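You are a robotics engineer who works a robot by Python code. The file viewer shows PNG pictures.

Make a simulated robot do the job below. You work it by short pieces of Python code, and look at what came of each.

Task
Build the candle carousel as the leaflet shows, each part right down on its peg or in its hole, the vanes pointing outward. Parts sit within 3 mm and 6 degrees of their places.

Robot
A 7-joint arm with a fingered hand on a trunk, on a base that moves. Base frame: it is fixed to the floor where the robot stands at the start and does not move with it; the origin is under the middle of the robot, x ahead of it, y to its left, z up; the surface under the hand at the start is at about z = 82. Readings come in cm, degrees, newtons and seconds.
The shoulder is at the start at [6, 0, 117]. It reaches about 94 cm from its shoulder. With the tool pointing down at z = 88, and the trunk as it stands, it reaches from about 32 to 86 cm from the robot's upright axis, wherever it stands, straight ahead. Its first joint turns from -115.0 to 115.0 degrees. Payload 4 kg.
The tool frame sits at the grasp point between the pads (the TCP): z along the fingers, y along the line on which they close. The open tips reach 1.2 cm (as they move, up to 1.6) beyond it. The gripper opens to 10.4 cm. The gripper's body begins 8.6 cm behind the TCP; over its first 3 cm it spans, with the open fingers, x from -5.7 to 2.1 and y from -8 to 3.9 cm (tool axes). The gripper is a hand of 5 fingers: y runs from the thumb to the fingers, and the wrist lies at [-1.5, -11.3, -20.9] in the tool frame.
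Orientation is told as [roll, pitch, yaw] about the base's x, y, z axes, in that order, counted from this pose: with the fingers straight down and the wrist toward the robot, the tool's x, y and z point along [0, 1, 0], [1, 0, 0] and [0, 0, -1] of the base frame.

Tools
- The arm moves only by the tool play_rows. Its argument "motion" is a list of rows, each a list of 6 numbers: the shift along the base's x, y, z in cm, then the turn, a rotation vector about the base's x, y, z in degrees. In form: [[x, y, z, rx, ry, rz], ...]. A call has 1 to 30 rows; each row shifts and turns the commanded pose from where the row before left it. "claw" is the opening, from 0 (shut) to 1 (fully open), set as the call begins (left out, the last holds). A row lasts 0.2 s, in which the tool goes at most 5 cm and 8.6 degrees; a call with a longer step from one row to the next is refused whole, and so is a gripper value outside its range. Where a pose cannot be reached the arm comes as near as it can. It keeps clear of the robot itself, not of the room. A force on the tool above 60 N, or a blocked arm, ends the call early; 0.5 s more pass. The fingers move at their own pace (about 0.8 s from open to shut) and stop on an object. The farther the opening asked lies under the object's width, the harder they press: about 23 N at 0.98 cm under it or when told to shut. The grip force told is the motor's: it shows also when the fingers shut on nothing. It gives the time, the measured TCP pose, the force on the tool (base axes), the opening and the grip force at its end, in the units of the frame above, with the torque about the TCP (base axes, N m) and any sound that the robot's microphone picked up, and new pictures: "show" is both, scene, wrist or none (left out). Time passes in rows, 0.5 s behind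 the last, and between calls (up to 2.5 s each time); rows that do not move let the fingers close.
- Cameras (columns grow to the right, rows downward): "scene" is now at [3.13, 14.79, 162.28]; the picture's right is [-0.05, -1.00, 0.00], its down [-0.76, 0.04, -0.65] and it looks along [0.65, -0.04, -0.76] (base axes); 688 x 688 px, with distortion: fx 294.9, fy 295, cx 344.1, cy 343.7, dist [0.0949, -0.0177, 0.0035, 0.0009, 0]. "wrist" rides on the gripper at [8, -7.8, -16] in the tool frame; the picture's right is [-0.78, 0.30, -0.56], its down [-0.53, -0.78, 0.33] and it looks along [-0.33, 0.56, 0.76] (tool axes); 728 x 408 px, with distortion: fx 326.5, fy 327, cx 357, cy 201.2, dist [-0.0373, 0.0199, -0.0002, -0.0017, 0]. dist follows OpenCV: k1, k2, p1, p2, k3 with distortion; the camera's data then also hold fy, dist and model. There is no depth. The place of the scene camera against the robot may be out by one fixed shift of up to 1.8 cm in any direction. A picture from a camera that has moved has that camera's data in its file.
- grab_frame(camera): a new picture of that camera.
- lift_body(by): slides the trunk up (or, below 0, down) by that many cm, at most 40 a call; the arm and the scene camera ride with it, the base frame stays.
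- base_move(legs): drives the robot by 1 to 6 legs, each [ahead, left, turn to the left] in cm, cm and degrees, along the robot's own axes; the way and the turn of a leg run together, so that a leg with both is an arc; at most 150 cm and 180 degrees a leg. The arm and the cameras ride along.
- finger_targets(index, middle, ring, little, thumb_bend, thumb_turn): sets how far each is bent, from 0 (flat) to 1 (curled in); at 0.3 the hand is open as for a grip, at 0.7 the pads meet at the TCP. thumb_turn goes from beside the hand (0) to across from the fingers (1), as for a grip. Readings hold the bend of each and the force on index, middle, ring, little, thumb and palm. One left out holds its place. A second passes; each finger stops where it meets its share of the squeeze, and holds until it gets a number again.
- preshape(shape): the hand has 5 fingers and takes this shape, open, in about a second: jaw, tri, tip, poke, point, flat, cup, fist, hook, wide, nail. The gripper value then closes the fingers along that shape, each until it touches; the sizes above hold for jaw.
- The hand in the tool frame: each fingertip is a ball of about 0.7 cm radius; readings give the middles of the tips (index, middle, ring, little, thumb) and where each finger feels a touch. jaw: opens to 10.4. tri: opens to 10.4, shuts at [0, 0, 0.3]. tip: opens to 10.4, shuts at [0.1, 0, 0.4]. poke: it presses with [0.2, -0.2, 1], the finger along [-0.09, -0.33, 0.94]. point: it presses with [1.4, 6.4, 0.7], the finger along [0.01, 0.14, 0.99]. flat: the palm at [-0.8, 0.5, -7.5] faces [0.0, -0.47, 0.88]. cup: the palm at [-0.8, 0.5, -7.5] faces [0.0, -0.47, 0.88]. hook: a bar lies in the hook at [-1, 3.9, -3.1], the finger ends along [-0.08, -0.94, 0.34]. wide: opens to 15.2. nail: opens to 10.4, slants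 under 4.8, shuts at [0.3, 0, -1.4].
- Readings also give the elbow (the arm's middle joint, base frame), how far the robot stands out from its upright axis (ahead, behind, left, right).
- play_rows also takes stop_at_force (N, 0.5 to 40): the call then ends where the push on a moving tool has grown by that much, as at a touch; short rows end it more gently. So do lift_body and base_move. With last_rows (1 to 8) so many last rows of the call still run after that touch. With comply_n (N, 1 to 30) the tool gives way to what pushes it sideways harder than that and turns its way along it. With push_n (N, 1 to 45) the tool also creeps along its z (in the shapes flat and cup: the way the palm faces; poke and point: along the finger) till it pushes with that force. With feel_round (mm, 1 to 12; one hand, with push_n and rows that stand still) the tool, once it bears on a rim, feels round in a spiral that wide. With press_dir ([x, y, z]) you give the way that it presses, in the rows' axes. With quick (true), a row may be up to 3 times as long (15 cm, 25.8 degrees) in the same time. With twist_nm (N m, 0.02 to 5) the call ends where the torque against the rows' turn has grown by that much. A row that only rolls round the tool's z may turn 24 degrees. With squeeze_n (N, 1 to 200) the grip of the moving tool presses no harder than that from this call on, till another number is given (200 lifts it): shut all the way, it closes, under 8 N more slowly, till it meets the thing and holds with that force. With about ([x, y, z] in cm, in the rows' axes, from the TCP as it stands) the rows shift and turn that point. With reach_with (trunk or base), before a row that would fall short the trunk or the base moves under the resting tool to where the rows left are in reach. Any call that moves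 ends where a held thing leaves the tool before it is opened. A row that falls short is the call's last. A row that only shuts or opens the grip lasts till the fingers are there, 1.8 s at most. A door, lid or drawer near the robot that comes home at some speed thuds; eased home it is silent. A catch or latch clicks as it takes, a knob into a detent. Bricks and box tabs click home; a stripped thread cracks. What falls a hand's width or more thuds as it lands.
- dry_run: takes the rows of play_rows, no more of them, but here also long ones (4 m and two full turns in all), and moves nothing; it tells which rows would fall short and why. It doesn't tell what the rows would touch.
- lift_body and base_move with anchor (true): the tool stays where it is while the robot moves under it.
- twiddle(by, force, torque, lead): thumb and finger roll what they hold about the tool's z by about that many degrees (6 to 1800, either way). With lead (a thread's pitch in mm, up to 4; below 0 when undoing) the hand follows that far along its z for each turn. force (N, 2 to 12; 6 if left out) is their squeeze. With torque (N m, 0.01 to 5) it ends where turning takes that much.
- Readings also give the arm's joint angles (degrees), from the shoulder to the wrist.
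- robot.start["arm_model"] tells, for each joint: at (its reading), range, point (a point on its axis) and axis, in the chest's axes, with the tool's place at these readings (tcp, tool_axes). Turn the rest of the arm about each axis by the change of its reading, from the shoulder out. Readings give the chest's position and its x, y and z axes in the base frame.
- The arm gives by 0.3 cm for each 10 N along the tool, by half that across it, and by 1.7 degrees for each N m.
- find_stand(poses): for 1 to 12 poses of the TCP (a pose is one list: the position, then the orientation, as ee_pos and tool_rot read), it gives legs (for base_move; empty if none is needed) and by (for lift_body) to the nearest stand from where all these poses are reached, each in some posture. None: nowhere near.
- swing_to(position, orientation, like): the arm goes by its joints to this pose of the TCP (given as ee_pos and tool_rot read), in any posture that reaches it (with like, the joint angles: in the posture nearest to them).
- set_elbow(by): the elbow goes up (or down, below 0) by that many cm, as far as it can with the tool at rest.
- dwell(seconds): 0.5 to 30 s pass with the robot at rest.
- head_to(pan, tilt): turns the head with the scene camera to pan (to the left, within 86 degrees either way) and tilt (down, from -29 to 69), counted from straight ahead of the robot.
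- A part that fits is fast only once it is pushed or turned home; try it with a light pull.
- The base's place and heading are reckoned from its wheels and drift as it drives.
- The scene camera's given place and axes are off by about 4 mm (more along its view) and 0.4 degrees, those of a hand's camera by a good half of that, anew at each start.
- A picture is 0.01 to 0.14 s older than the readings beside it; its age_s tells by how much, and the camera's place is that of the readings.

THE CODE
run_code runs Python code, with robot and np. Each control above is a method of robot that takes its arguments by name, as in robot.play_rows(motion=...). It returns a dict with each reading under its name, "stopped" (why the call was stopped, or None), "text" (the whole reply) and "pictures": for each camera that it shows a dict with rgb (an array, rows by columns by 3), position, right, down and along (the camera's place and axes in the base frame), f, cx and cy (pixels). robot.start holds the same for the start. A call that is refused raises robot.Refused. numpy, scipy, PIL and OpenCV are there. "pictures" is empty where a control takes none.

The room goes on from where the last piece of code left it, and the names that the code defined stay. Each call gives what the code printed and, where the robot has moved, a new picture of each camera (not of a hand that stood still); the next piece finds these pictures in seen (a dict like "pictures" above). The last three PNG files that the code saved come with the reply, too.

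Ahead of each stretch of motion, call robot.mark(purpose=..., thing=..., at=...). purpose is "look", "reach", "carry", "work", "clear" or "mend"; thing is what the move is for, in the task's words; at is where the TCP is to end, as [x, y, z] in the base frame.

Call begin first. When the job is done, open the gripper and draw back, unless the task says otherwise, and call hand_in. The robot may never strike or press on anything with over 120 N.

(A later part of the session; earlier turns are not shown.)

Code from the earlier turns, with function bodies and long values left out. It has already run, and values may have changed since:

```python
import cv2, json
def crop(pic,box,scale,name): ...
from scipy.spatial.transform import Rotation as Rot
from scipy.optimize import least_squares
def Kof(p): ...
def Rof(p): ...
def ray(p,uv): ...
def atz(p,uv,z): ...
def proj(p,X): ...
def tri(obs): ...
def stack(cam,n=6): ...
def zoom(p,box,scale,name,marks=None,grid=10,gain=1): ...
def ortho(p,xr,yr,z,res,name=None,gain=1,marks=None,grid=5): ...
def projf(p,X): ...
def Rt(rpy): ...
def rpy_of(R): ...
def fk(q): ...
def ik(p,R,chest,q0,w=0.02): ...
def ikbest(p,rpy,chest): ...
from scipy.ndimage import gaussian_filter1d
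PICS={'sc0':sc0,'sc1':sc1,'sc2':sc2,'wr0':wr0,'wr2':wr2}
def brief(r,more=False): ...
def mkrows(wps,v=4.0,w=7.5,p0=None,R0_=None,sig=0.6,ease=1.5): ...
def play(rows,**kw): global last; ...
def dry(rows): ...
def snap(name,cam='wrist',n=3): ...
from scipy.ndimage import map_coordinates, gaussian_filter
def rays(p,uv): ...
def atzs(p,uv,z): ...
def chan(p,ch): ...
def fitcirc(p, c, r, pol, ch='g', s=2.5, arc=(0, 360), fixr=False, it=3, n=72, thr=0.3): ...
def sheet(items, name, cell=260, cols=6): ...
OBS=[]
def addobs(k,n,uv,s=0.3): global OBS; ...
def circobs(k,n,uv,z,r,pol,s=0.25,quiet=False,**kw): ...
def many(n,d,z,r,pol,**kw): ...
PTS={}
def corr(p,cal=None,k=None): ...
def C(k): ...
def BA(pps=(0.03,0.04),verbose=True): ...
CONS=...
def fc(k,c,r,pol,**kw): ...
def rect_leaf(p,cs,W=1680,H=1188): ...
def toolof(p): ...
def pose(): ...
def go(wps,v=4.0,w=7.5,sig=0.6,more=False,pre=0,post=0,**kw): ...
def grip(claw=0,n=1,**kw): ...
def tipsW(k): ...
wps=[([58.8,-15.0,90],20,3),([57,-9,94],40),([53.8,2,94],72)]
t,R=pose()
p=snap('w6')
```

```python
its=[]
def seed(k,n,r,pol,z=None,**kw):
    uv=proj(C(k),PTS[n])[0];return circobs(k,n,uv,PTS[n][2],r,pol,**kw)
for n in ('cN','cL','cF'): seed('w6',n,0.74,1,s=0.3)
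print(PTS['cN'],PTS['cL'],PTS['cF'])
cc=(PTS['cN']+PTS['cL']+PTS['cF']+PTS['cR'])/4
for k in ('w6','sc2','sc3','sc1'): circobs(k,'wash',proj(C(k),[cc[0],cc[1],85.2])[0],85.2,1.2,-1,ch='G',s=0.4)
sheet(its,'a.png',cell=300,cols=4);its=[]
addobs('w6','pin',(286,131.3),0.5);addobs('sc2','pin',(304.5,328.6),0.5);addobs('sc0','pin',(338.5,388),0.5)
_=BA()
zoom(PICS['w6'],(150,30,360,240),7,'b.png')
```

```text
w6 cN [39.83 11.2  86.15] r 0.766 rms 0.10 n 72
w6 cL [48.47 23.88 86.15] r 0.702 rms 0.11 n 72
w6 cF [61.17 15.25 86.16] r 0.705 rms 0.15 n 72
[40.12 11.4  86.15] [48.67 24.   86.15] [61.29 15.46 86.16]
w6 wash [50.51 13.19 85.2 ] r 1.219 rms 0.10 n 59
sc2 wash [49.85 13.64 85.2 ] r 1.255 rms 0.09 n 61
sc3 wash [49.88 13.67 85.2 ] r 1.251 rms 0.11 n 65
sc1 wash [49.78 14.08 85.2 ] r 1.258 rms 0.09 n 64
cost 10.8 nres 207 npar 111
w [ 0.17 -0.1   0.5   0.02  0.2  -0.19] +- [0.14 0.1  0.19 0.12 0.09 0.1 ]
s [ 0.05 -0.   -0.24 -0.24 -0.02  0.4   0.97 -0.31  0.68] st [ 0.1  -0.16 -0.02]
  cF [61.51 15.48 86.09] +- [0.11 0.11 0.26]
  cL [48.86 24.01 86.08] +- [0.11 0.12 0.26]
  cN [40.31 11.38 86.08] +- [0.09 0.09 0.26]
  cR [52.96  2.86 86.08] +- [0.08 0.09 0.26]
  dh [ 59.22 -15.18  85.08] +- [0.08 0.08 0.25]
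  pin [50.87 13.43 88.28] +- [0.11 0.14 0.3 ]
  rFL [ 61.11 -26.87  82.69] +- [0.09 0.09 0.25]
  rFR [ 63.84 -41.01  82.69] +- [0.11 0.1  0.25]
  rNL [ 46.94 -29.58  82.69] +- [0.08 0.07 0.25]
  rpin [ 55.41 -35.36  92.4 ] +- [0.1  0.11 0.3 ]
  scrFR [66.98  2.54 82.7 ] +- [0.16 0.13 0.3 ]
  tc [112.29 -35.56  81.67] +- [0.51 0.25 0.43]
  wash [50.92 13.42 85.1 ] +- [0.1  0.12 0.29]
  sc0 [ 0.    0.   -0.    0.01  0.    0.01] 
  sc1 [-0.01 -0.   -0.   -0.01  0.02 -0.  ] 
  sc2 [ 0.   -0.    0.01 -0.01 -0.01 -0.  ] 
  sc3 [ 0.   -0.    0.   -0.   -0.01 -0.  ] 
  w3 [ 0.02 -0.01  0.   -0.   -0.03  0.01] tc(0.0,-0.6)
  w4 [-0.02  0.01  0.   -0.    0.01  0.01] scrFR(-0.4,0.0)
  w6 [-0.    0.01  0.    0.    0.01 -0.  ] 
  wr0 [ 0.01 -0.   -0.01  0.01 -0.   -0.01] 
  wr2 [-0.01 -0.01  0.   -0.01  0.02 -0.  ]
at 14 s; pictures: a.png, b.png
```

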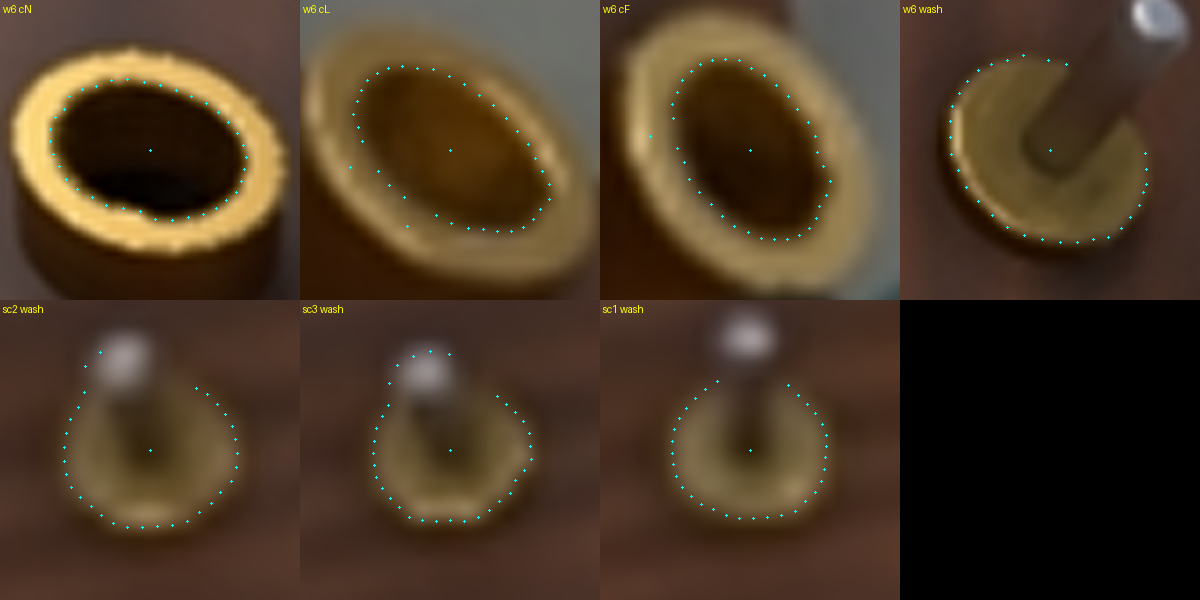

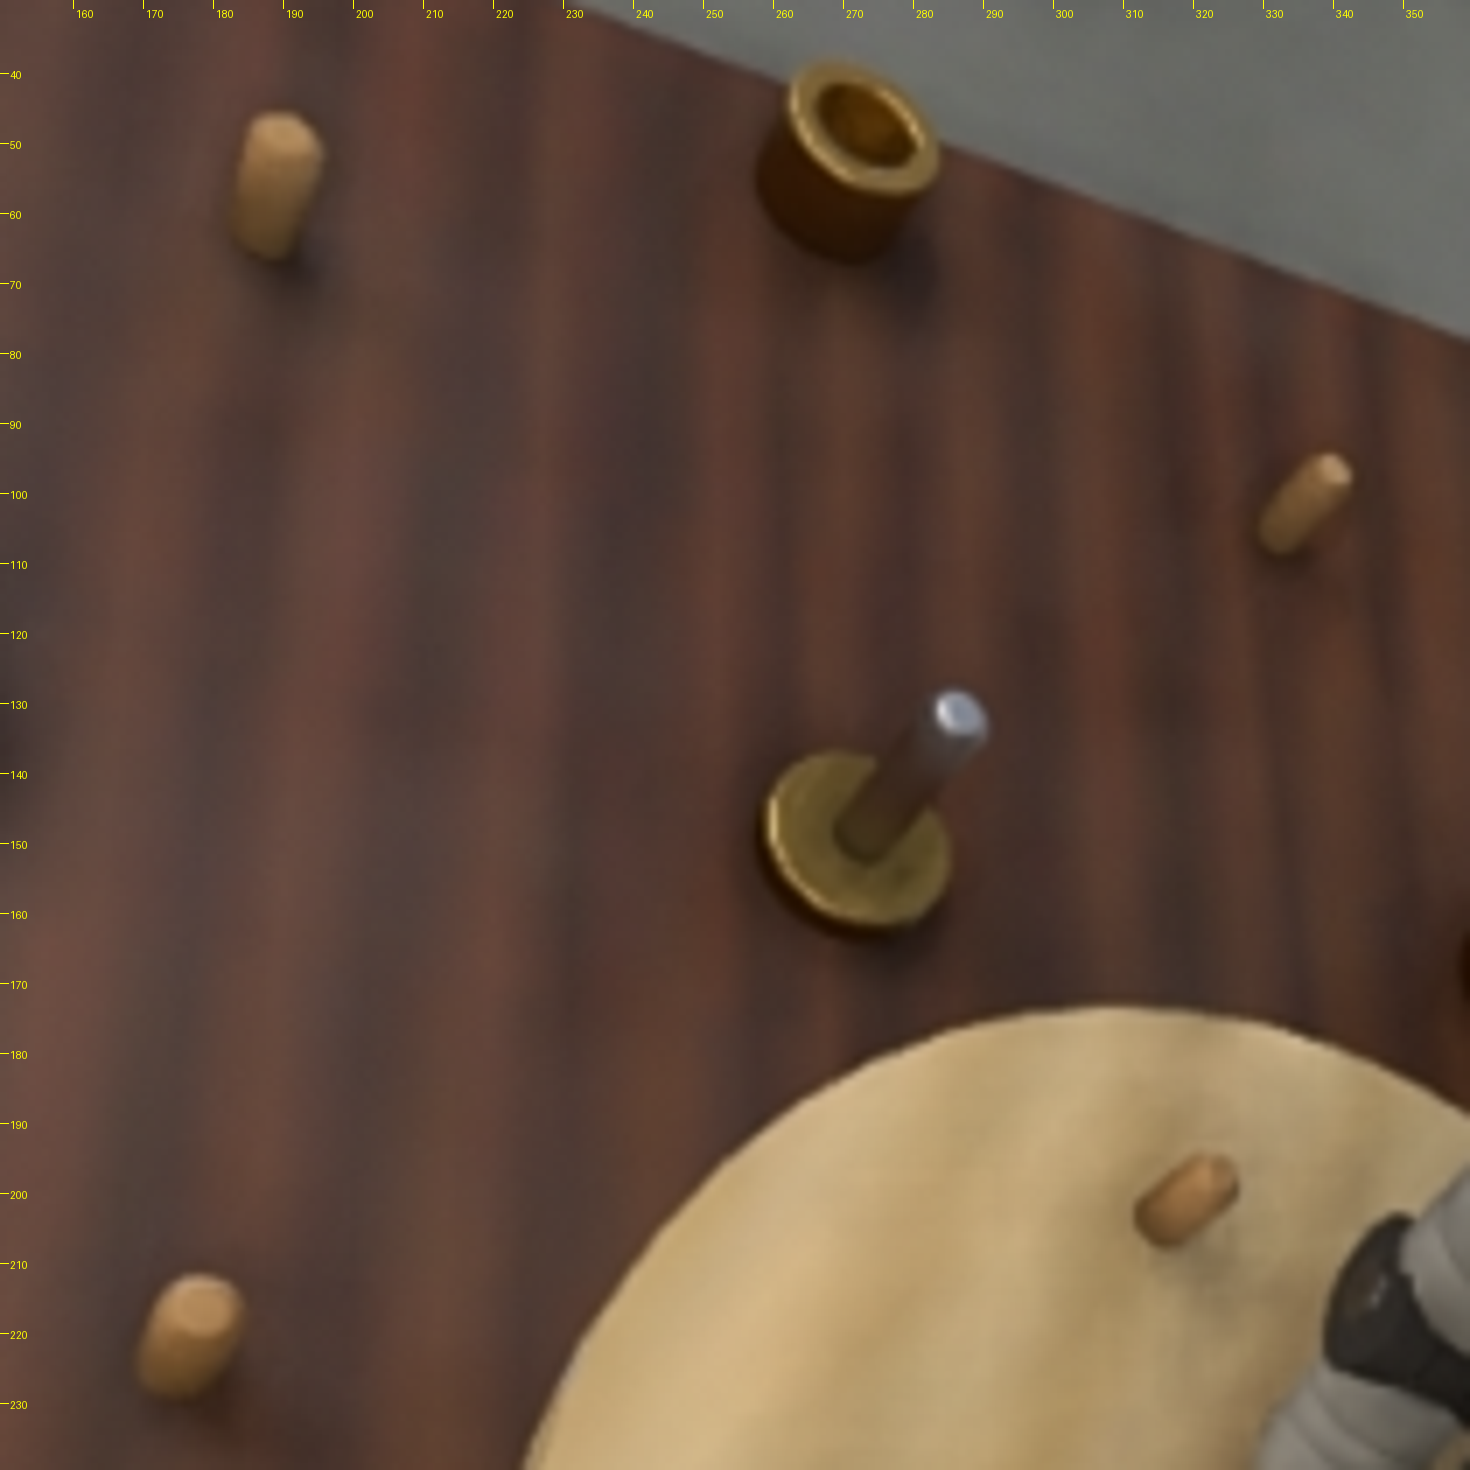

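```python
def circ3(c,Rm,r,a0=0,a1=360,n=40):
    a=np.radians(np.linspace(a0,a1,n,endpoint=(a1-a0)<360));E=np.c_[np.cos(a),np.sin(a),0*a]@Rm.T;T=np.c_[-np.sin(a),np.cos(a),0*a]@Rm.T
    return c+r*E,T,E
def line3(a,b,out,n=12):
    P=a+np.linspace(0,1,n)[:,None]*(b-a);return P,np.tile((b-a)/np.linalg.norm(b-a),(n,1)),np.tile(out,(n,1))
def sil3(a,ra,b,rb,cam,side,n=12):
    # silhouette line of a cone frustum between a and b
    ax=(b-a)/np.linalg.norm(b-a);L=np.linalg.norm(b-a);v=cam-a;h=v@ax;w=v-h*ax;d=np.linalg.norm(w);w=w/d;s=np.cross(ax,w)
    cs=np.clip((ra+(rb-ra)*h/L)/d,-.99,.99);e=w*cs+side*s*np.sqrt(1-cs*cs)
    return line3(a+ra*e,b+rb*e,side*s,n)
def sph3(c,r,cam,up,a0=0,a1=360,n=24):
    v=cam-c;d=np.linalg.norm(v);v=v/d;y=up-(up@v)*v;y/=np.linalg.norm(y);x=np.cross(y,v)
    return circ3(c+v*r*r/d,np.c_[x,y,v],r*np.sqrt(1-r*r/d/d),a0,a1,n)
def tiltR(a,b,g=0): return Rot.from_rotvec(np.radians([a,b,0])).as_matrix()@Rot.from_euler('z',g,degrees=True).as_matrix()
def fitmodel(pics,fn,x0,sd,ss=(4,2.5,1.5,1.2),mask=None,extra=None,name=None,sig=0.3,quiet=False,pad=15,minG=0.25):
    # fn(x,cam,i)-> list of ((P,T,Out),pol,channel); pol>0 brighter outside, 0 any colour step
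    x=np.array(x0,float);x0=x.copy();sd=np.array(sd,float)
    ims=[{} for p in pics]
    for s in ss:
        data=[]
        for i,p in enumerate(pics):
            d=[]
            for (P,T,O),pol,ch in fn(x,np.array(p['position']),i):
                u=projf(p,P);t=projf(p,P+0.01*T)-u;t/=np.linalg.norm(t,axis=1)[:,None]+1e-12;N=np.c_[t[:,1],-t[:,0]]
                N*=np.where((N*(projf(p,P+0.01*O)-u)).sum(1)>=0,1,-1)[:,None]
                ts=np.arange(-s-0.8,s+0.81,0.1);S=u[:,None]+ts[None,:,None]*N[:,None]
                def prof(c):
                    if c not in ims[i]:
                        I=p['rgb'][...,c].astype(float) if isinstance(c,int) else chan(p,c)
                        ims[i][c]=spline_filter(I,mode='nearest')
                    V=sum(map_coordinates(ims[i][c],[S[...,1]+k*t[:,1:],S[...,0]+k*t[:,:1]],order=3,mode='nearest',prefilter=False) for k in(-0.7,0,0.7))/3
                    return gaussian_filter1d(V,5,axis=1,order=1,mode='nearest')[:,8:-8]*10
                G=pol*prof(ch) if pol else np.sqrt(sum(prof(c)**2 for c in range(3))/3)
                tt=ts[8:-8];j=G.argmax(1);g=G.max(1);H,W=p['rgb'].shape[:2]
                ok=(j>0)&(j<len(tt)-1)&(g>max(1.0,minG*np.percentile(g,75)))&(u[:,0]>3)&(u[:,1]>3)&(u[:,0]<W-4)&(u[:,1]<H-4)
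                if mask is not None and mask[i] is not None: ok&=~mask[i][np.clip(u[:,1].round().astype(int),0,H-1),np.clip(u[:,0].round().astype(int),0,W-1)]
                d.append((u+tt[j][:,None]*N,N,ok))
            data.append(d)
        def f(y):
            r=[]
            for i,p in enumerate(pics):
                for ((P,T,O),_,_),(e,N,ok) in zip(fn(y,np.array(p['position']),i),data[i]): r.append((((projf(p,P)-e)*N).sum(1))[ok])
            r=np.concatenate(r);c=max(0.35,s/5);r=np.sign(r)*c*np.sqrt(np.log1p((r/c)**2))/sig/2
            return np.r_[r,(y-x0)/sd,extra(y) if extra else []]
        o=least_squares(f,x,x_scale=sd,max_nfev=30);x=o.x
    er=np.sqrt(np.diag(np.linalg.pinv(o.jac.T@o.jac)));n=sum(d[2].sum() for dd in data for d in dd)
    if not quiet: print('fit',np.round(x,3).tolist(),'\n  +-',np.round(er,3).tolist(),'n',n,'med %.2f'%(np.median(np.abs(o.fun[:n]))*sig*2))
    if name:
        W=[]
        for i,p in enumerate(pics):
            U=np.concatenate([projf(p,c[0][0])[d[2]] for c,d in zip(fn(x,np.array(p['position']),i),data[i])]);E=np.concatenate([d[0][d[2]] for d in data[i]])
            if len(U)==0: continue
            c=(U.min(0)+U.max(0))/2;h=(U.max(0)-U.min(0)).max()/2+pad;W.append((p,c,h,U,str(i)))
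        sheet(W,name,cell=900 if len(W)==1 else 700 if len(W)==2 else 520,cols=3)
    return x
from scipy.ndimage import spline_filter
def polymask(polys,shape=(408,728)):
    m=np.zeros(shape,np.uint8)
    for q in polys: cv2.fillPoly(m,[np.int32(q)],1)
    return m>0
def disc_curves(x,cam,i,dims=None):
    rb,rd,h,th=x[5:9] if dims is None else dims
    Rm=tiltR(x[3],x[4]);c=x[:3];ax=Rm[:,2];v=Rm.T@(cam-c);az=np.degrees(np.arctan2(v[1],v[0]))
    return [(circ3(c,Rm,0.43,n=24),1,'g'),(circ3(c-h*ax,Rm,rd,az+70,az+290,60),0,'g'),(circ3(c-(h+th)*ax,Rm,rd,az-45,az+45,20),0,'g'),(circ3(c,Rm,rb,az-60,az+60,12),-1*-1*0,'g')]
hm=polymask([[(355,150),(728,100),(728,408),(395,408),(372,350),(368,290),(385,250),(365,235)]])
xd0=fitmodel([C('w3'),C('w4')],disc_curves,[*PTS['dh'],0,0,1.08,6.6,2.2,0.6],[.2,.2,.2,.001,.001,.1,.2,.3,.3],mask=[polymask([[(310,295),(400,295),(400,380),(310,380)]]),hm],name='a.png')
DD=xd0[5:9]
t4,R4=toolof(PICS['w4']);t6,R6=toolof(PICS['w6'])
c6=t6+R6@R4.T@(xd0[:3]-t4)
x6=fitmodel([C('w6')],lambda x,c,i:disc_curves(x,c,i,DD),[*c6,0,0],[.15,.15,.1,3,3],mask=[hm],name='b.png')
print('in tool before',R4.T@(xd0[:3]-t4),'now',R6.T@(x6[:3]-t6),'axis in tool',R6.T@tiltR(*x6[3:5])[:,2]*57.3)
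```

```text
fit [59.219, -15.178, 85.088, 0.0, 0.0, 1.103, 6.594, 2.392, -0.012] 
  +- [0.026, 0.014, 0.048, 0.001, 0.001, 0.013, 0.022, 0.036, 0.097] n 176 med 0.10
fit [53.995, 2.02, 94.536, -1.967, -0.88] 
  +- [0.012, 0.011, 0.019, 0.166, 0.352] n 74 med 0.10
in tool before [-0.1   0.31 -0.4 ] now [-0.14  0.25 -0.44] axis in tool [  1.35   1.74 -57.26]
at 14 s; pictures: a.png, b.png
```

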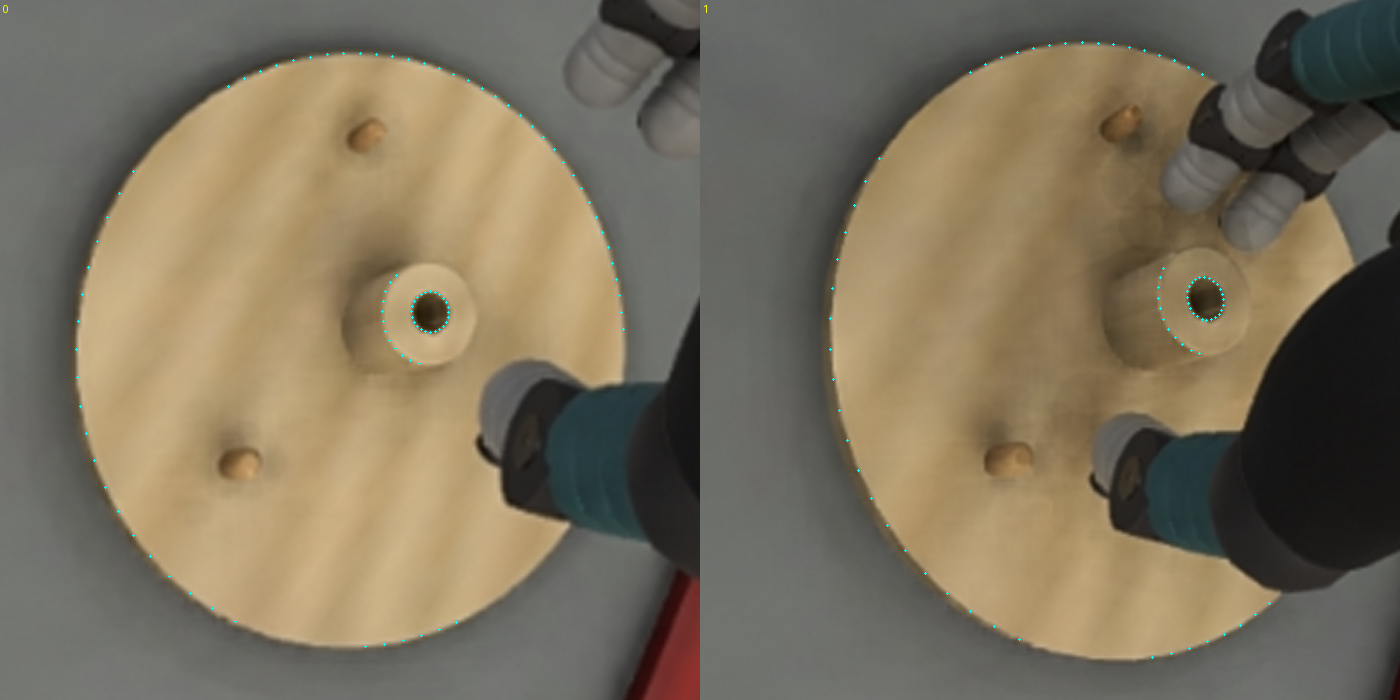

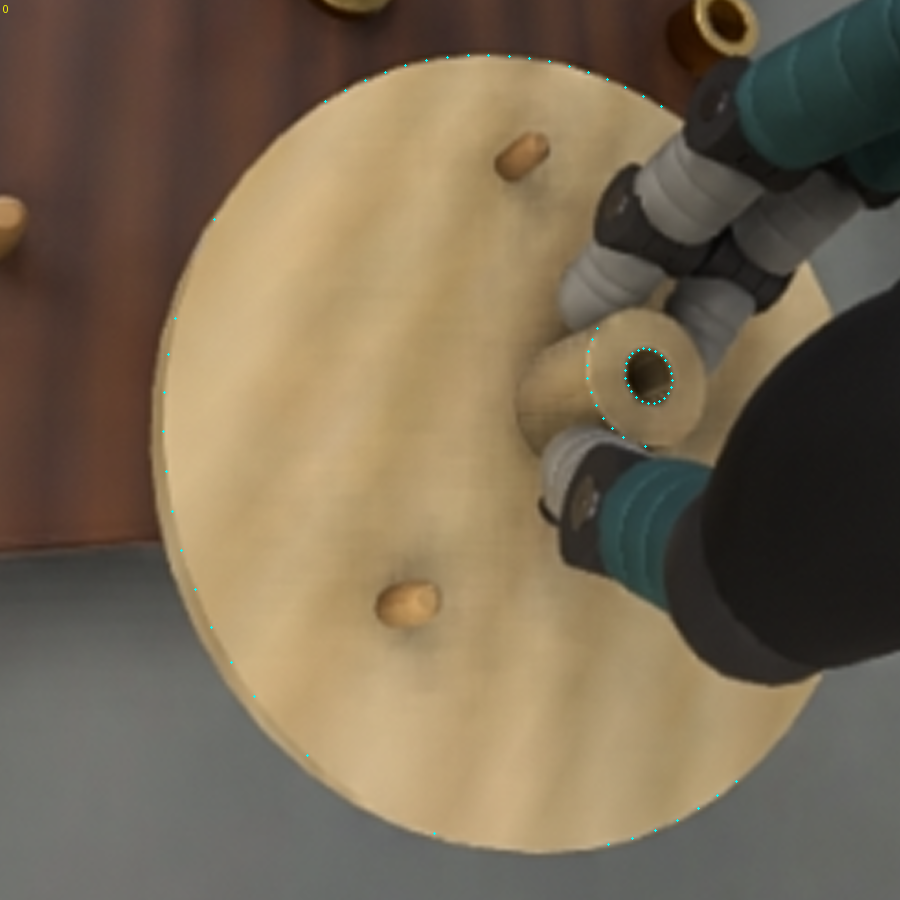

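```python
its=[]
circobs('w5','dh5',(353.7,260.3),85.1,0.43,1);OBS.append(('w5','dh5',OBS[-1][2].copy(),5.0))
circobs('w5','rFL',(452.3,369.5),82.7,0.47,1,ch='r');its=[]
t5,R5=toolof(PICS['w5'])
CONS.append(lambda P:np.r_[((R5.T@(P['dh5']-t5))[:2]-[0,0.11])/0.06,(P['dh5'][2]-P['dh'][2])/0.03])
def cupcons(P):
    c=(P['cN']+P['cL']+P['cF']+P['cR'])/4
    return np.r_[(P['cN']+P['cF']-P['cL']-P['cR'])[:2]/0.02,((P['cF']-P['cN'])[:2]-np.array([(P['cL']-P['cR'])[1],-(P['cL']-P['cR'])[0]]))/0.02,(P['pin']-c)[:2]/0.01,(P['wash']-c)[:2]/0.01]
CONS.append(cupcons)
_=BA()
def disc_curves(x,cam,i,dims=None):
    rb,rd,h,th=x[5:9] if dims is None else dims
    Rm=tiltR(x[3],x[4]);c=x[:3];ax=Rm[:,2];v=Rm.T@(cam-c);az=np.degrees(np.arctan2(v[1],v[0]))
    return [(circ3(c,Rm,0.43,n=24),1,'g'),(circ3(c-h*ax,Rm,rd,az+55,az+305,70),-1,'g'),(circ3(c-(h+th)*ax,Rm,rd,az-35,az+35,20),-1,'rb'),(circ3(c,Rm,rb,az-60,az+60,12),0,'g'),(circ3(c-h*ax,Rm,rd,az-35,az+35,20),-1,'g')]
xd0=fitmodel([C('w4')],disc_curves,[*PTS['dh'],0,0,1.1,6.6,2.39,0.6],[.02,.02,.01,.001,.001,.1,.2,.3,.1],ss=(1.5,1.0,1.0),mask=[hm],name='a.png')
DD=xd0[5:9]
for k in ('w5','w6'):
    t6,R6=toolof(PICS[k]);c6=t6+R6@R4.T@(xd0[:3]-t4)
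    x6=fitmodel([C(k)],lambda x,c,i:disc_curves(x,c,i,DD),[*c6,0,0],[.15,.15,.1,3,3],ss=(4,2.5,1.2,1.0),mask=[hm],name='b.png')
    print('in tool before',R4.T@(xd0[:3]-t4),'now',R6.T@(x6[:3]-t6),'axis in tool',R6.T@tiltR(*x6[3:5])[:,2]*57.3)
```

```text
w5 dh5 [ 58.82 -15.18  85.1 ] r 0.435 rms 0.15 n 72
w5 rFL [ 60.7  -26.85  82.7 ] r 0.472 rms 0.10 n 72
cost 14.4 nres 230 npar 120
w [ 0.15 -0.09  0.45  0.06  0.15 -0.24] +- [0.14 0.09 0.19 0.1  0.08 0.09]
s [ 0.06  0.01 -0.25 -0.27 -0.06  0.35  0.99 -0.36  0.64] st [ 0.12 -0.18 -0.03]
  cF [61.39 15.47 86.17] +- [0.09 0.09 0.25]
  cL [48.77 23.98 86.16] +- [0.09 0.1  0.25]
  cN [40.25 11.36 86.16] +- [0.07 0.07 0.25]
  cR [52.87  2.85 86.17] +- [0.06 0.06 0.25]
  dh [ 59.13 -15.14  85.19] +- [0.05 0.05 0.24]
  dh5 [ 59.06 -15.2   85.21] +- [0.05 0.05 0.24]
  pin [50.82 13.41 88.33] +- [0.07 0.08 0.26]
  rFL [ 61.05 -26.8   82.75] +- [0.06 0.06 0.24]
  rFR [ 63.79 -40.93  82.75] +- [0.08 0.08 0.25]
  rNL [ 46.9  -29.53  82.76] +- [0.06 0.05 0.25]
  rpin [ 55.36 -35.3   92.46] +- [0.08 0.09 0.29]
  scrFR [66.89  2.57 82.74] +- [0.15 0.11 0.3 ]
  tc [112.17 -35.43  81.71] +- [0.5  0.22 0.42]
  wash [50.82 13.41 85.17] +- [0.07 0.08 0.26]
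  sc0 [ 0.    0.01 -0.    0.02  0.01  0.01] 
  sc1 [-0.01 -0.   -0.   -0.01  0.02 -0.  ] 
  sc2 [ 0.   -0.    0.01 -0.01 -0.01 -0.  ] 
  sc3 [ 0.   -0.    0.   -0.   -0.01 -0.  ] 
  w3 [ 0.02 -0.01 -0.   -0.   -0.02  0.01] tc(0.1,-0.6)
  w4 [-0.02  0.    0.01 -0.    0.01  0.01] scrFR(-0.5,-0.0)
  w5 [-0.02 -0.01  0.   -0.01  0.01 -0.01] 
  w6 [-0.    0.03  0.01  0.03  0.01  0.  ] 
  wr0 [ 0.01 -0.   -0.02  0.    0.01 -0.01] 
  wr2 [-0.01 -0.    0.   -0.01  0.02  0.  ] 
fit [59.126, -15.135, 85.194, -0.0, 0.0, 1.105, 6.555, 2.38, 0.682] 
  +- [0.011, 0.007, 0.01, 0.001, 0.001, 0.018, 0.009, 0.026, 0.05] n 108 med 0.10
fit [59.039, -15.19, 85.265, -0.044, 0.725] 
  +- [0.009, 0.01, 0.017, 0.241, 0.245] n 108 med 0.10
in tool before [-0.03  0.23 -0.5 ] now [-0.04  0.14 -0.6 ] axis in tool [ -0.06   0.45 -57.3 ]
fit [53.886, 1.992, 94.662, -1.937, -0.726] 
  +- [0.011, 0.009, 0.017, 0.154, 0.303] n 108 med 0.16
in tool before [-0.03  0.23 -0.5 ] now [-0.04  0.19 -0.57] axis in tool [  1.19   1.76 -57.26]
at 14 s; pictures: a.png, b.png
```

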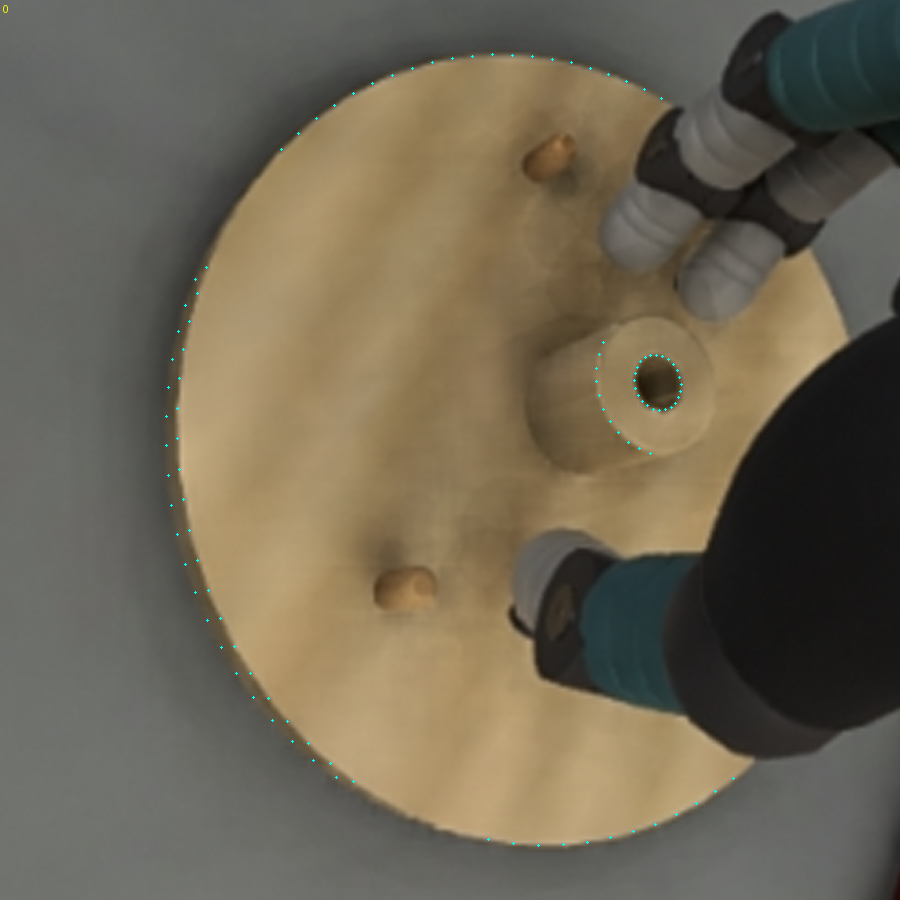

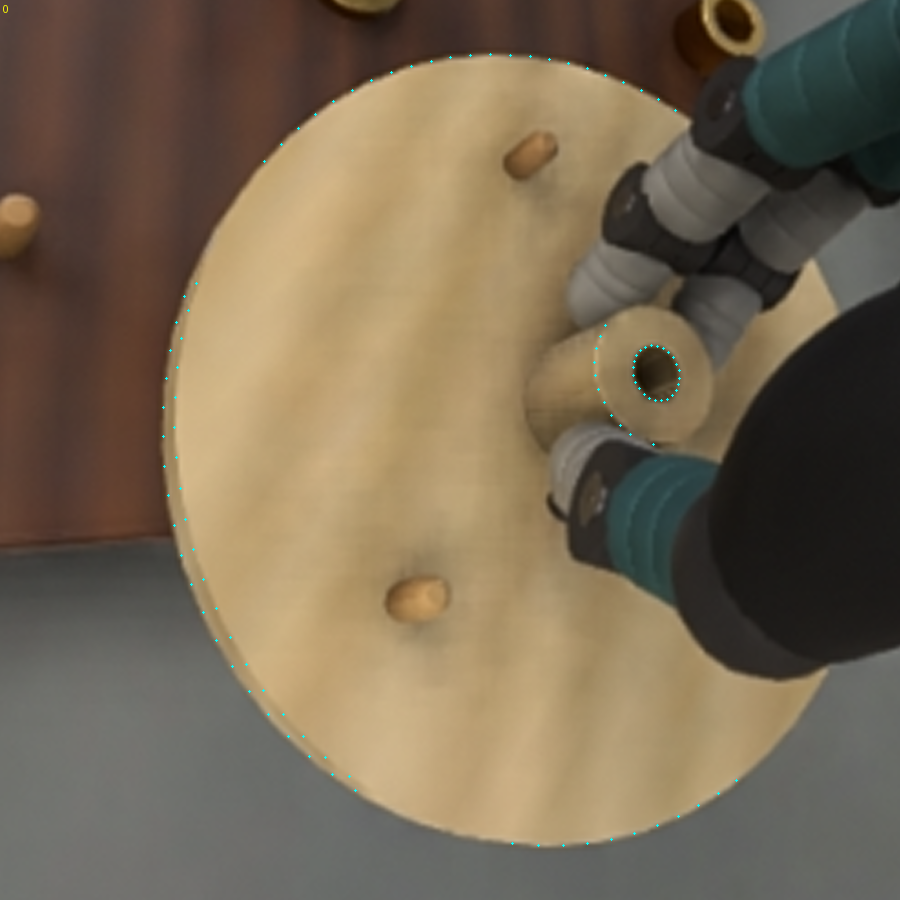

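```python
def align(a,b):
    a=a/np.linalg.norm(a);v=np.cross(a,b);s=np.linalg.norm(v)
    return Rot.from_rotvec(v/s*np.arctan2(s,a@b)).as_matrix() if s>1e-9 else np.eye(3)
def placepose(pt,ax,target,R):
    R=Rt([0,0,R]) if np.ndim(R)==0 else R
    R=align(R@ax,np.array([0,0,1.]))@R; return np.array(target,float)-R@pt,R
def hitplane(p,uv,c,n):
    o,d=ray(p,uv);return o+d*((c-o)@n)/(d@n)
ax6=tiltR(*x6[3:5])[:,2];cpl=x6[:3]-2.4*ax6
for uv in ((316.2,203.7),(284,323.3)):
    X=hitplane(C('w6'),uv,cpl,ax6)-cpl;print(np.hypot(*X[:2]),np.degrees(np.arctan2(X[1],X[0])))
BYAW=np.degrees(np.arctan2(*(PTS['cF']-PTS['cN'])[[1,0]]));print(BYAW)
pt=R6.T@(x6[:3]-3.0*ax6-t6);ax=R6.T@ax6
X=hitplane(C('w6'),(316.2,203.7),cpl,ax6)-cpl;X2=hitplane(C('w6'),(284,323.3),cpl,ax6)-cpl
a=(np.degrees(np.arctan2(X[1],X[0]))+np.degrees(np.arctan2(X2[1],X2[0]))%360-120)/2
yaw=72.06+BYAW+120-a;print(a,yaw)
tg,Rg=placepose(pt,ax,[*PTS['pin'][:2],89.0],yaw);print(tg,rpy_of(Rg))
go([(tg+[0.3,-1,2.3],Rg),(tg,Rg,1.5)],more=True)
p=snap('w7');zoom(p,(0,0,480,408),3,'a.png',grid=20)
```

```text
4.3852379383762115 110.1964893325903
4.369813635872048 -129.15642113261111
11.003861866027805
110.5200340999896 92.54382776603822
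[50.77 13.24 91.43] [ 1.19 -1.76 92.53]
time_s 16.0 | stopped None | ee_pos [50.64, 13.36, 91.55] | tool_rot [1.1, -1.7, 92.6] | wrist_force [-0.2, 0.7, -0.3] | moment [0.03, -0.02, -0.01] | finger_gap 1.37 | grasp_force 14.9 | finger forces [7.8, 6.6, 0.0, 0.0, 12.7, 0.1] | joint angles [-16.4, 36.5, 5.2, 124.4, 80.1, 34.4, -146.2]
tips [[0.93, 1.29, 0.38], [-0.93, 1.26, 0.43], [-2.53, -0.39, -6.44], [-3.67, -0.6, -7.14], [0.08, -1.45, 0.31]]
   > touch: [[0.63, 0.92, 0.41], [-0.59, 1.02, 0.4], -, -, [0.09, -0.98, 0.31]]
   > joints allow a turn about the tool's z of: [50.0, -180.0]
   true [50.78 13.45 91.37] [ 1.08 -1.67 92.67]
at 16 s; pictures: scene, wrist, a.png
```

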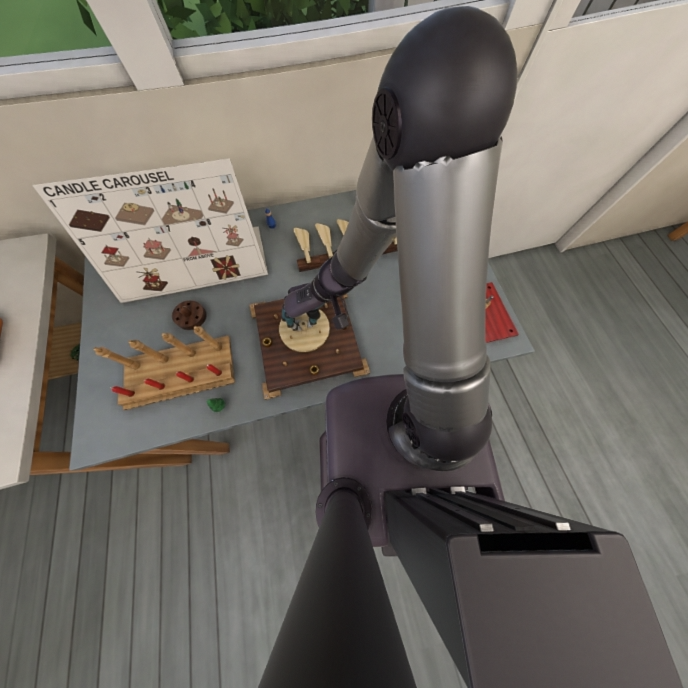

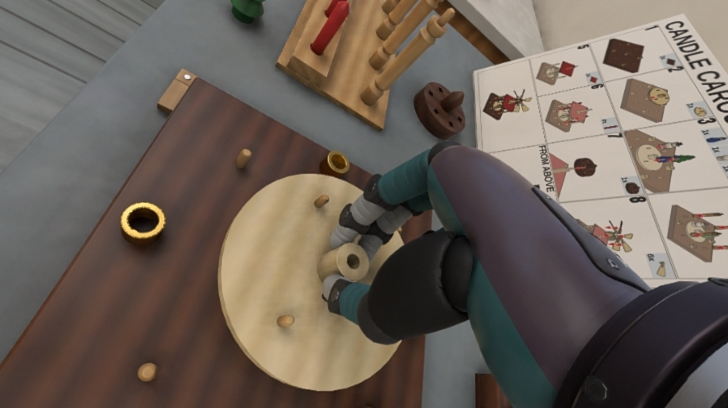

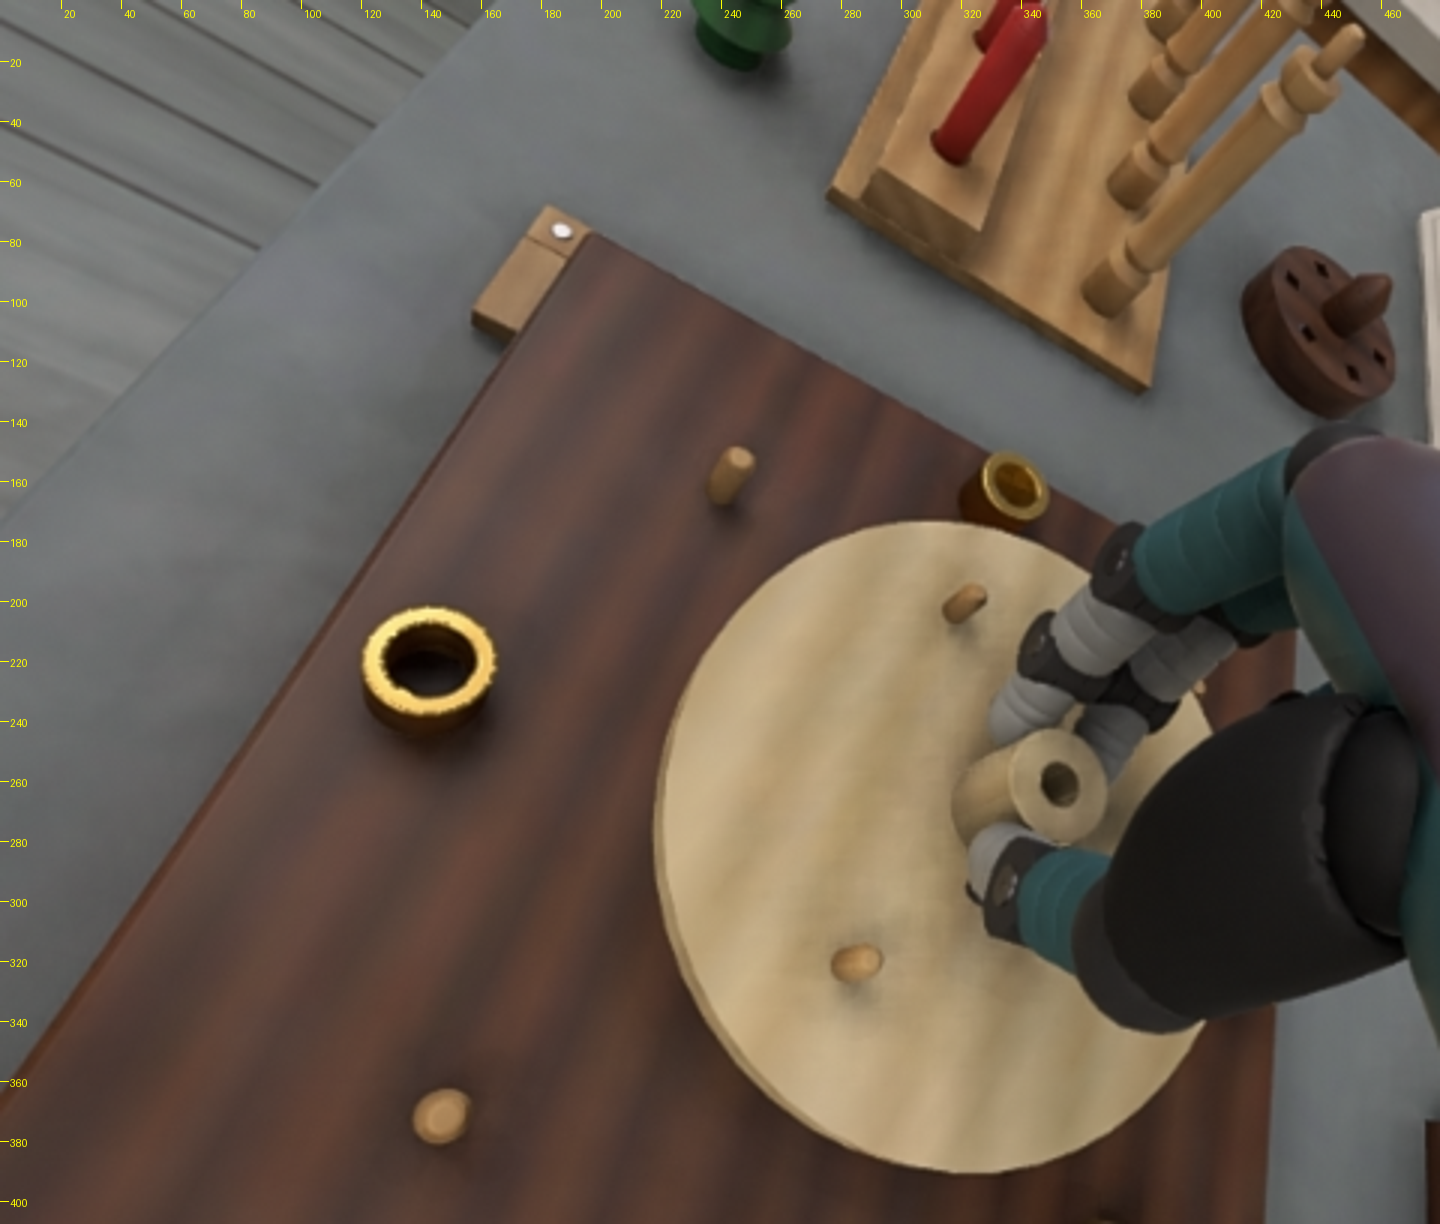

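```python
its=[]
for n in ('cN','cL'): seed('w7',n,0.74,1,s=0.4)
addobs('w6','pNL',(189.5,48.6),0.5);addobs('w6','pFL',(339.8,96.3),0.5);addobs('w6','pNR',(178.2,215.5),0.5)
addobs('w7','pNL',(246.4,152),0.5);addobs('w7','pNR',(147.5,371.3),0.5)
for k,n in (('w6','pNL'),('w6','pFL'),('w6','pNR'),('w7','pNL'),('w7','pNR')):
    uv=[o[2] for o in OBS if o[0]==k and o[1]==n][0];its.append((PICS[k],uv,14,uv,k+n))
its.append((PICS['w3'],(83,24),14,(83,24),'w3'));its.append((PICS['wr0'],(73.3,80.3),14,(73.3,80.3),'wr0'))
sheet(its,'a.png',cell=280,cols=5);its=[]
_=BA()
t7,R7=toolof(PICS['w7'])
x7=fitmodel([C('w7')],lambda x,c,i:disc_curves(x,c,i,DD),[*(t7+R7@(pt+3*ax)),0,0],[.15,.15,.1,3,3],ss=(3,2,1.2,1.0),mask=[hm],name='b.png')
ax7=tiltR(*x7[3:5])[:,2];print('bottom',x7[:3]-3*ax7,'pin',PTS['pin'],'in tool',R7.T@(x7[:3]-t7),R7.T@ax7*57.3)
```

```text
w7 cN [39.99 11.15 86.16] r 0.771 rms 0.15 n 72
w7 cL [48.57 23.81 86.16] r 0.722 rms 0.15 n 65
cost 17.4 nres 248 npar 132
w [ 0.12 -0.11  0.4   0.04  0.18 -0.22] +- [0.14 0.09 0.18 0.1  0.08 0.08]
s [ 0.05  0.   -0.23 -0.26 -0.04  0.37  0.92 -0.29  0.75] st [ 0.09 -0.18 -0.02]
  cF [61.41 15.54 86.15] +- [0.08 0.08 0.25]
  cL [48.76 24.08 86.14] +- [0.07 0.09 0.25]
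  cN [40.23 11.44 86.14] +- [0.05 0.06 0.25]
  cR [52.87  2.91 86.14] +- [0.05 0.05 0.25]
  dh [ 59.12 -15.11  85.2 ] +- [0.05 0.05 0.24]
  dh5 [ 59.06 -15.18  85.21] +- [0.05 0.05 0.24]
  pNL [42.32 19.36 86.09] +- [0.07 0.25 0.39]
  pNR [45.09  5.1  86.33] +- [0.05 0.05 0.28]
  pin [50.82 13.49 88.3 ] +- [0.06 0.06 0.26]
  rFL [ 61.03 -26.78  82.78] +- [0.06 0.06 0.24]
  rFR [ 63.76 -40.91  82.78] +- [0.08 0.08 0.24]
  rNL [ 46.87 -29.5   82.78] +- [0.06 0.05 0.24]
  rpin [ 55.34 -35.28  92.49] +- [0.08 0.09 0.29]
  scrFR [66.88  2.6  82.77] +- [0.15 0.11 0.29]
  tc [112.17 -35.43  81.74] +- [0.5  0.22 0.42]
  wash [50.82 13.49 85.14] +- [0.06 0.06 0.26]
  sc0 [ 0.    0.01 -0.    0.02  0.    0.01] 
  sc1 [-0.01 -0.   -0.   -0.01  0.02 -0.  ] 
  sc2 [ 0.   -0.    0.01 -0.01 -0.01 -0.  ] 
  sc3 [ 0.   -0.    0.   -0.   -0.01 -0.  ] 
  w3 [ 0.03 -0.01 -0.01 -0.   -0.03  0.01] tc(0.0,-0.7)
  w4 [-0.02  0.01  0.   -0.    0.01  0.01] scrFR(-0.5,0.0)
  w5 [-0.01 -0.01 -0.   -0.01  0.01 -0.  ] 
  w6 [ 0.01  0.05  0.01  0.04  0.   -0.  ] pNL(0.4,0.1)
  w7 [-0.01 -0.02  0.   -0.01  0.01  0.  ] 
  wr0 [ 0.01 -0.   -0.01  0.    0.   -0.01] 
  wr2 [-0.02 -0.01  0.   -0.01  0.03  0.  ] 
fit [50.749, 13.502, 91.969, 0.341, -0.302] 
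  +- [0.01, 0.009, 0.017, 0.194, 0.257] n 106 med 0.11
bottom [50.76 13.52 88.97] pin [50.82 13.49 88.3 ] in tool [ 0.04  0.07 -0.6 ] [  1.4    1.34 -57.27]
at 16 s; pictures: a.png, b.png
```

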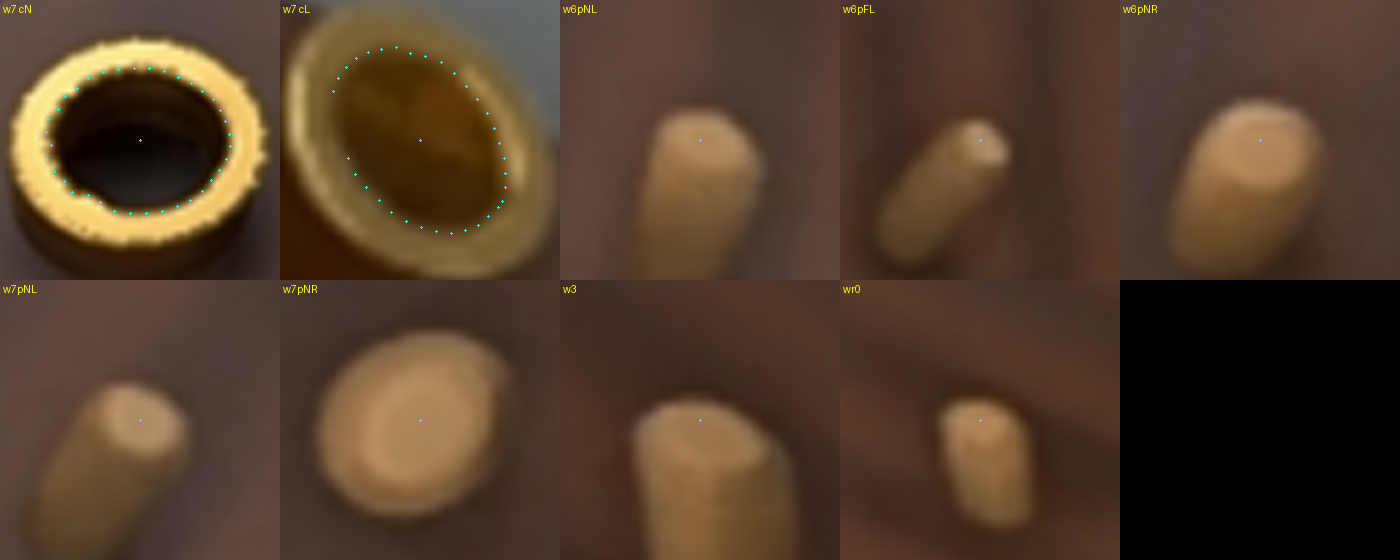

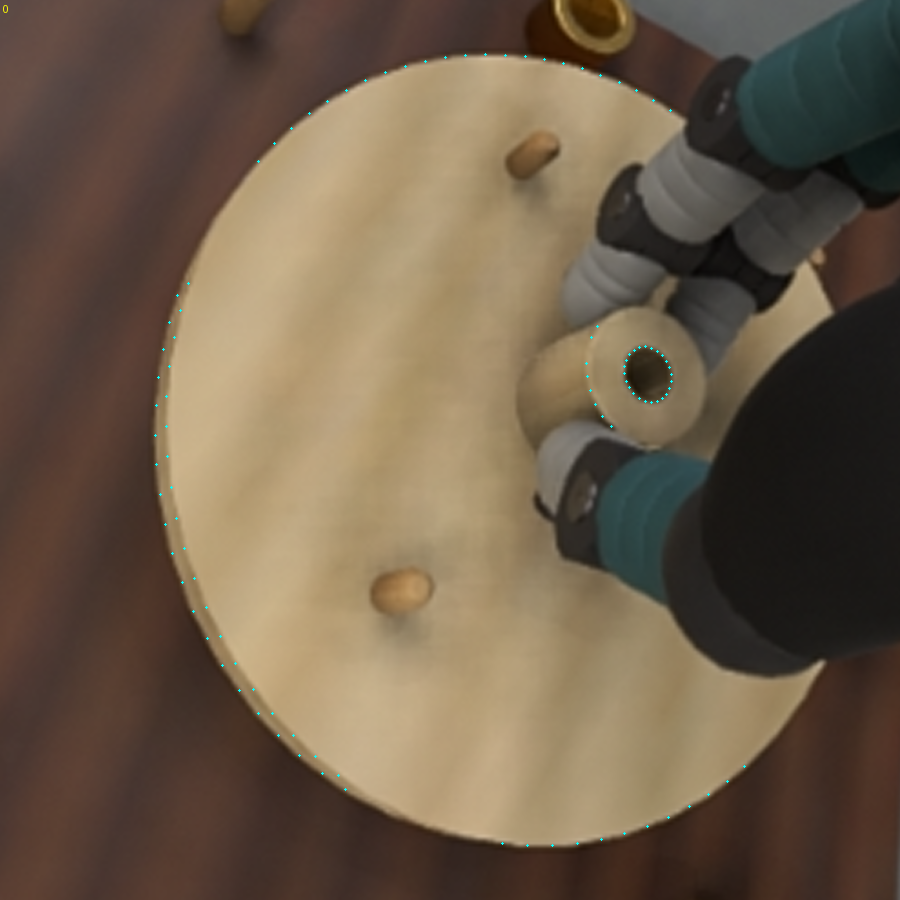

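```python
def down(d,dz,rot=(0,0,0),step=0.4,f=4,lead=0.3,**kw):
    rows=[[d[0],d[1],-lead,*rot]];n=int(np.ceil((dz-lead)/step));rows+=[[0,0,-(dz-lead)/n,0,0,0]]*n
    t0,_=pose();r=play([list(map(float,x)) for x in rows],stop_at_force=f,**kw);brief(r,True);t,R=pose();print('   true',t,rpy_of(R),'moved',t-t0);return r
down([0.06,-0.03],4.1,rot=(0,0,2.2))
p=snap('w8');zoom(p,(100,120,450,408),4,'a.png',grid=20)
```

```text
time_s 18.9 | stopped stopped in row 11: the force on the tool changed by as much as was asked; the commanded pose now lies on the row's line, as far along as the tool got | ee_pos [50.74, 13.3, 87.97] | tool_rot [1.3, -1.6, 94.6] | wrist_force [0.2, 1.7, 1.4] | moment [0.04, 0.02, -0.01] | finger_gap 1.4 | grasp_force 15.3 | finger forces [8.6, 8.5, 0.0, 0.0, 13.5, 0.1] | joint angles [-14.6, 43.6, 6.7, 122.2, 83.3, 33.2, -154.2]
tips [[0.95, 1.43, 0.42], [-0.89, 1.4, 0.41], [-2.53, -0.39, -6.44], [-3.67, -0.6, -7.14], [-0.02, -1.41, 0.32]]
   > touch: [[0.63, 1.02, 0.44], [-0.54, 0.96, 0.35], -, -, [0.0, -0.92, 0.33]]
   > joints allow a turn about the tool's z of: [50.0, -180.0]
   > stopped in row 11: the force on the tool changed by as much as was asked; the commanded pose now lies on the row's line, as far along as the tool got
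   true [50.72 13.21 87.95] [ 1.18 -1.6  94.75] moved [-0.06 -0.24 -3.41]
at 19 s; pictures: scene, wrist, a.png
```

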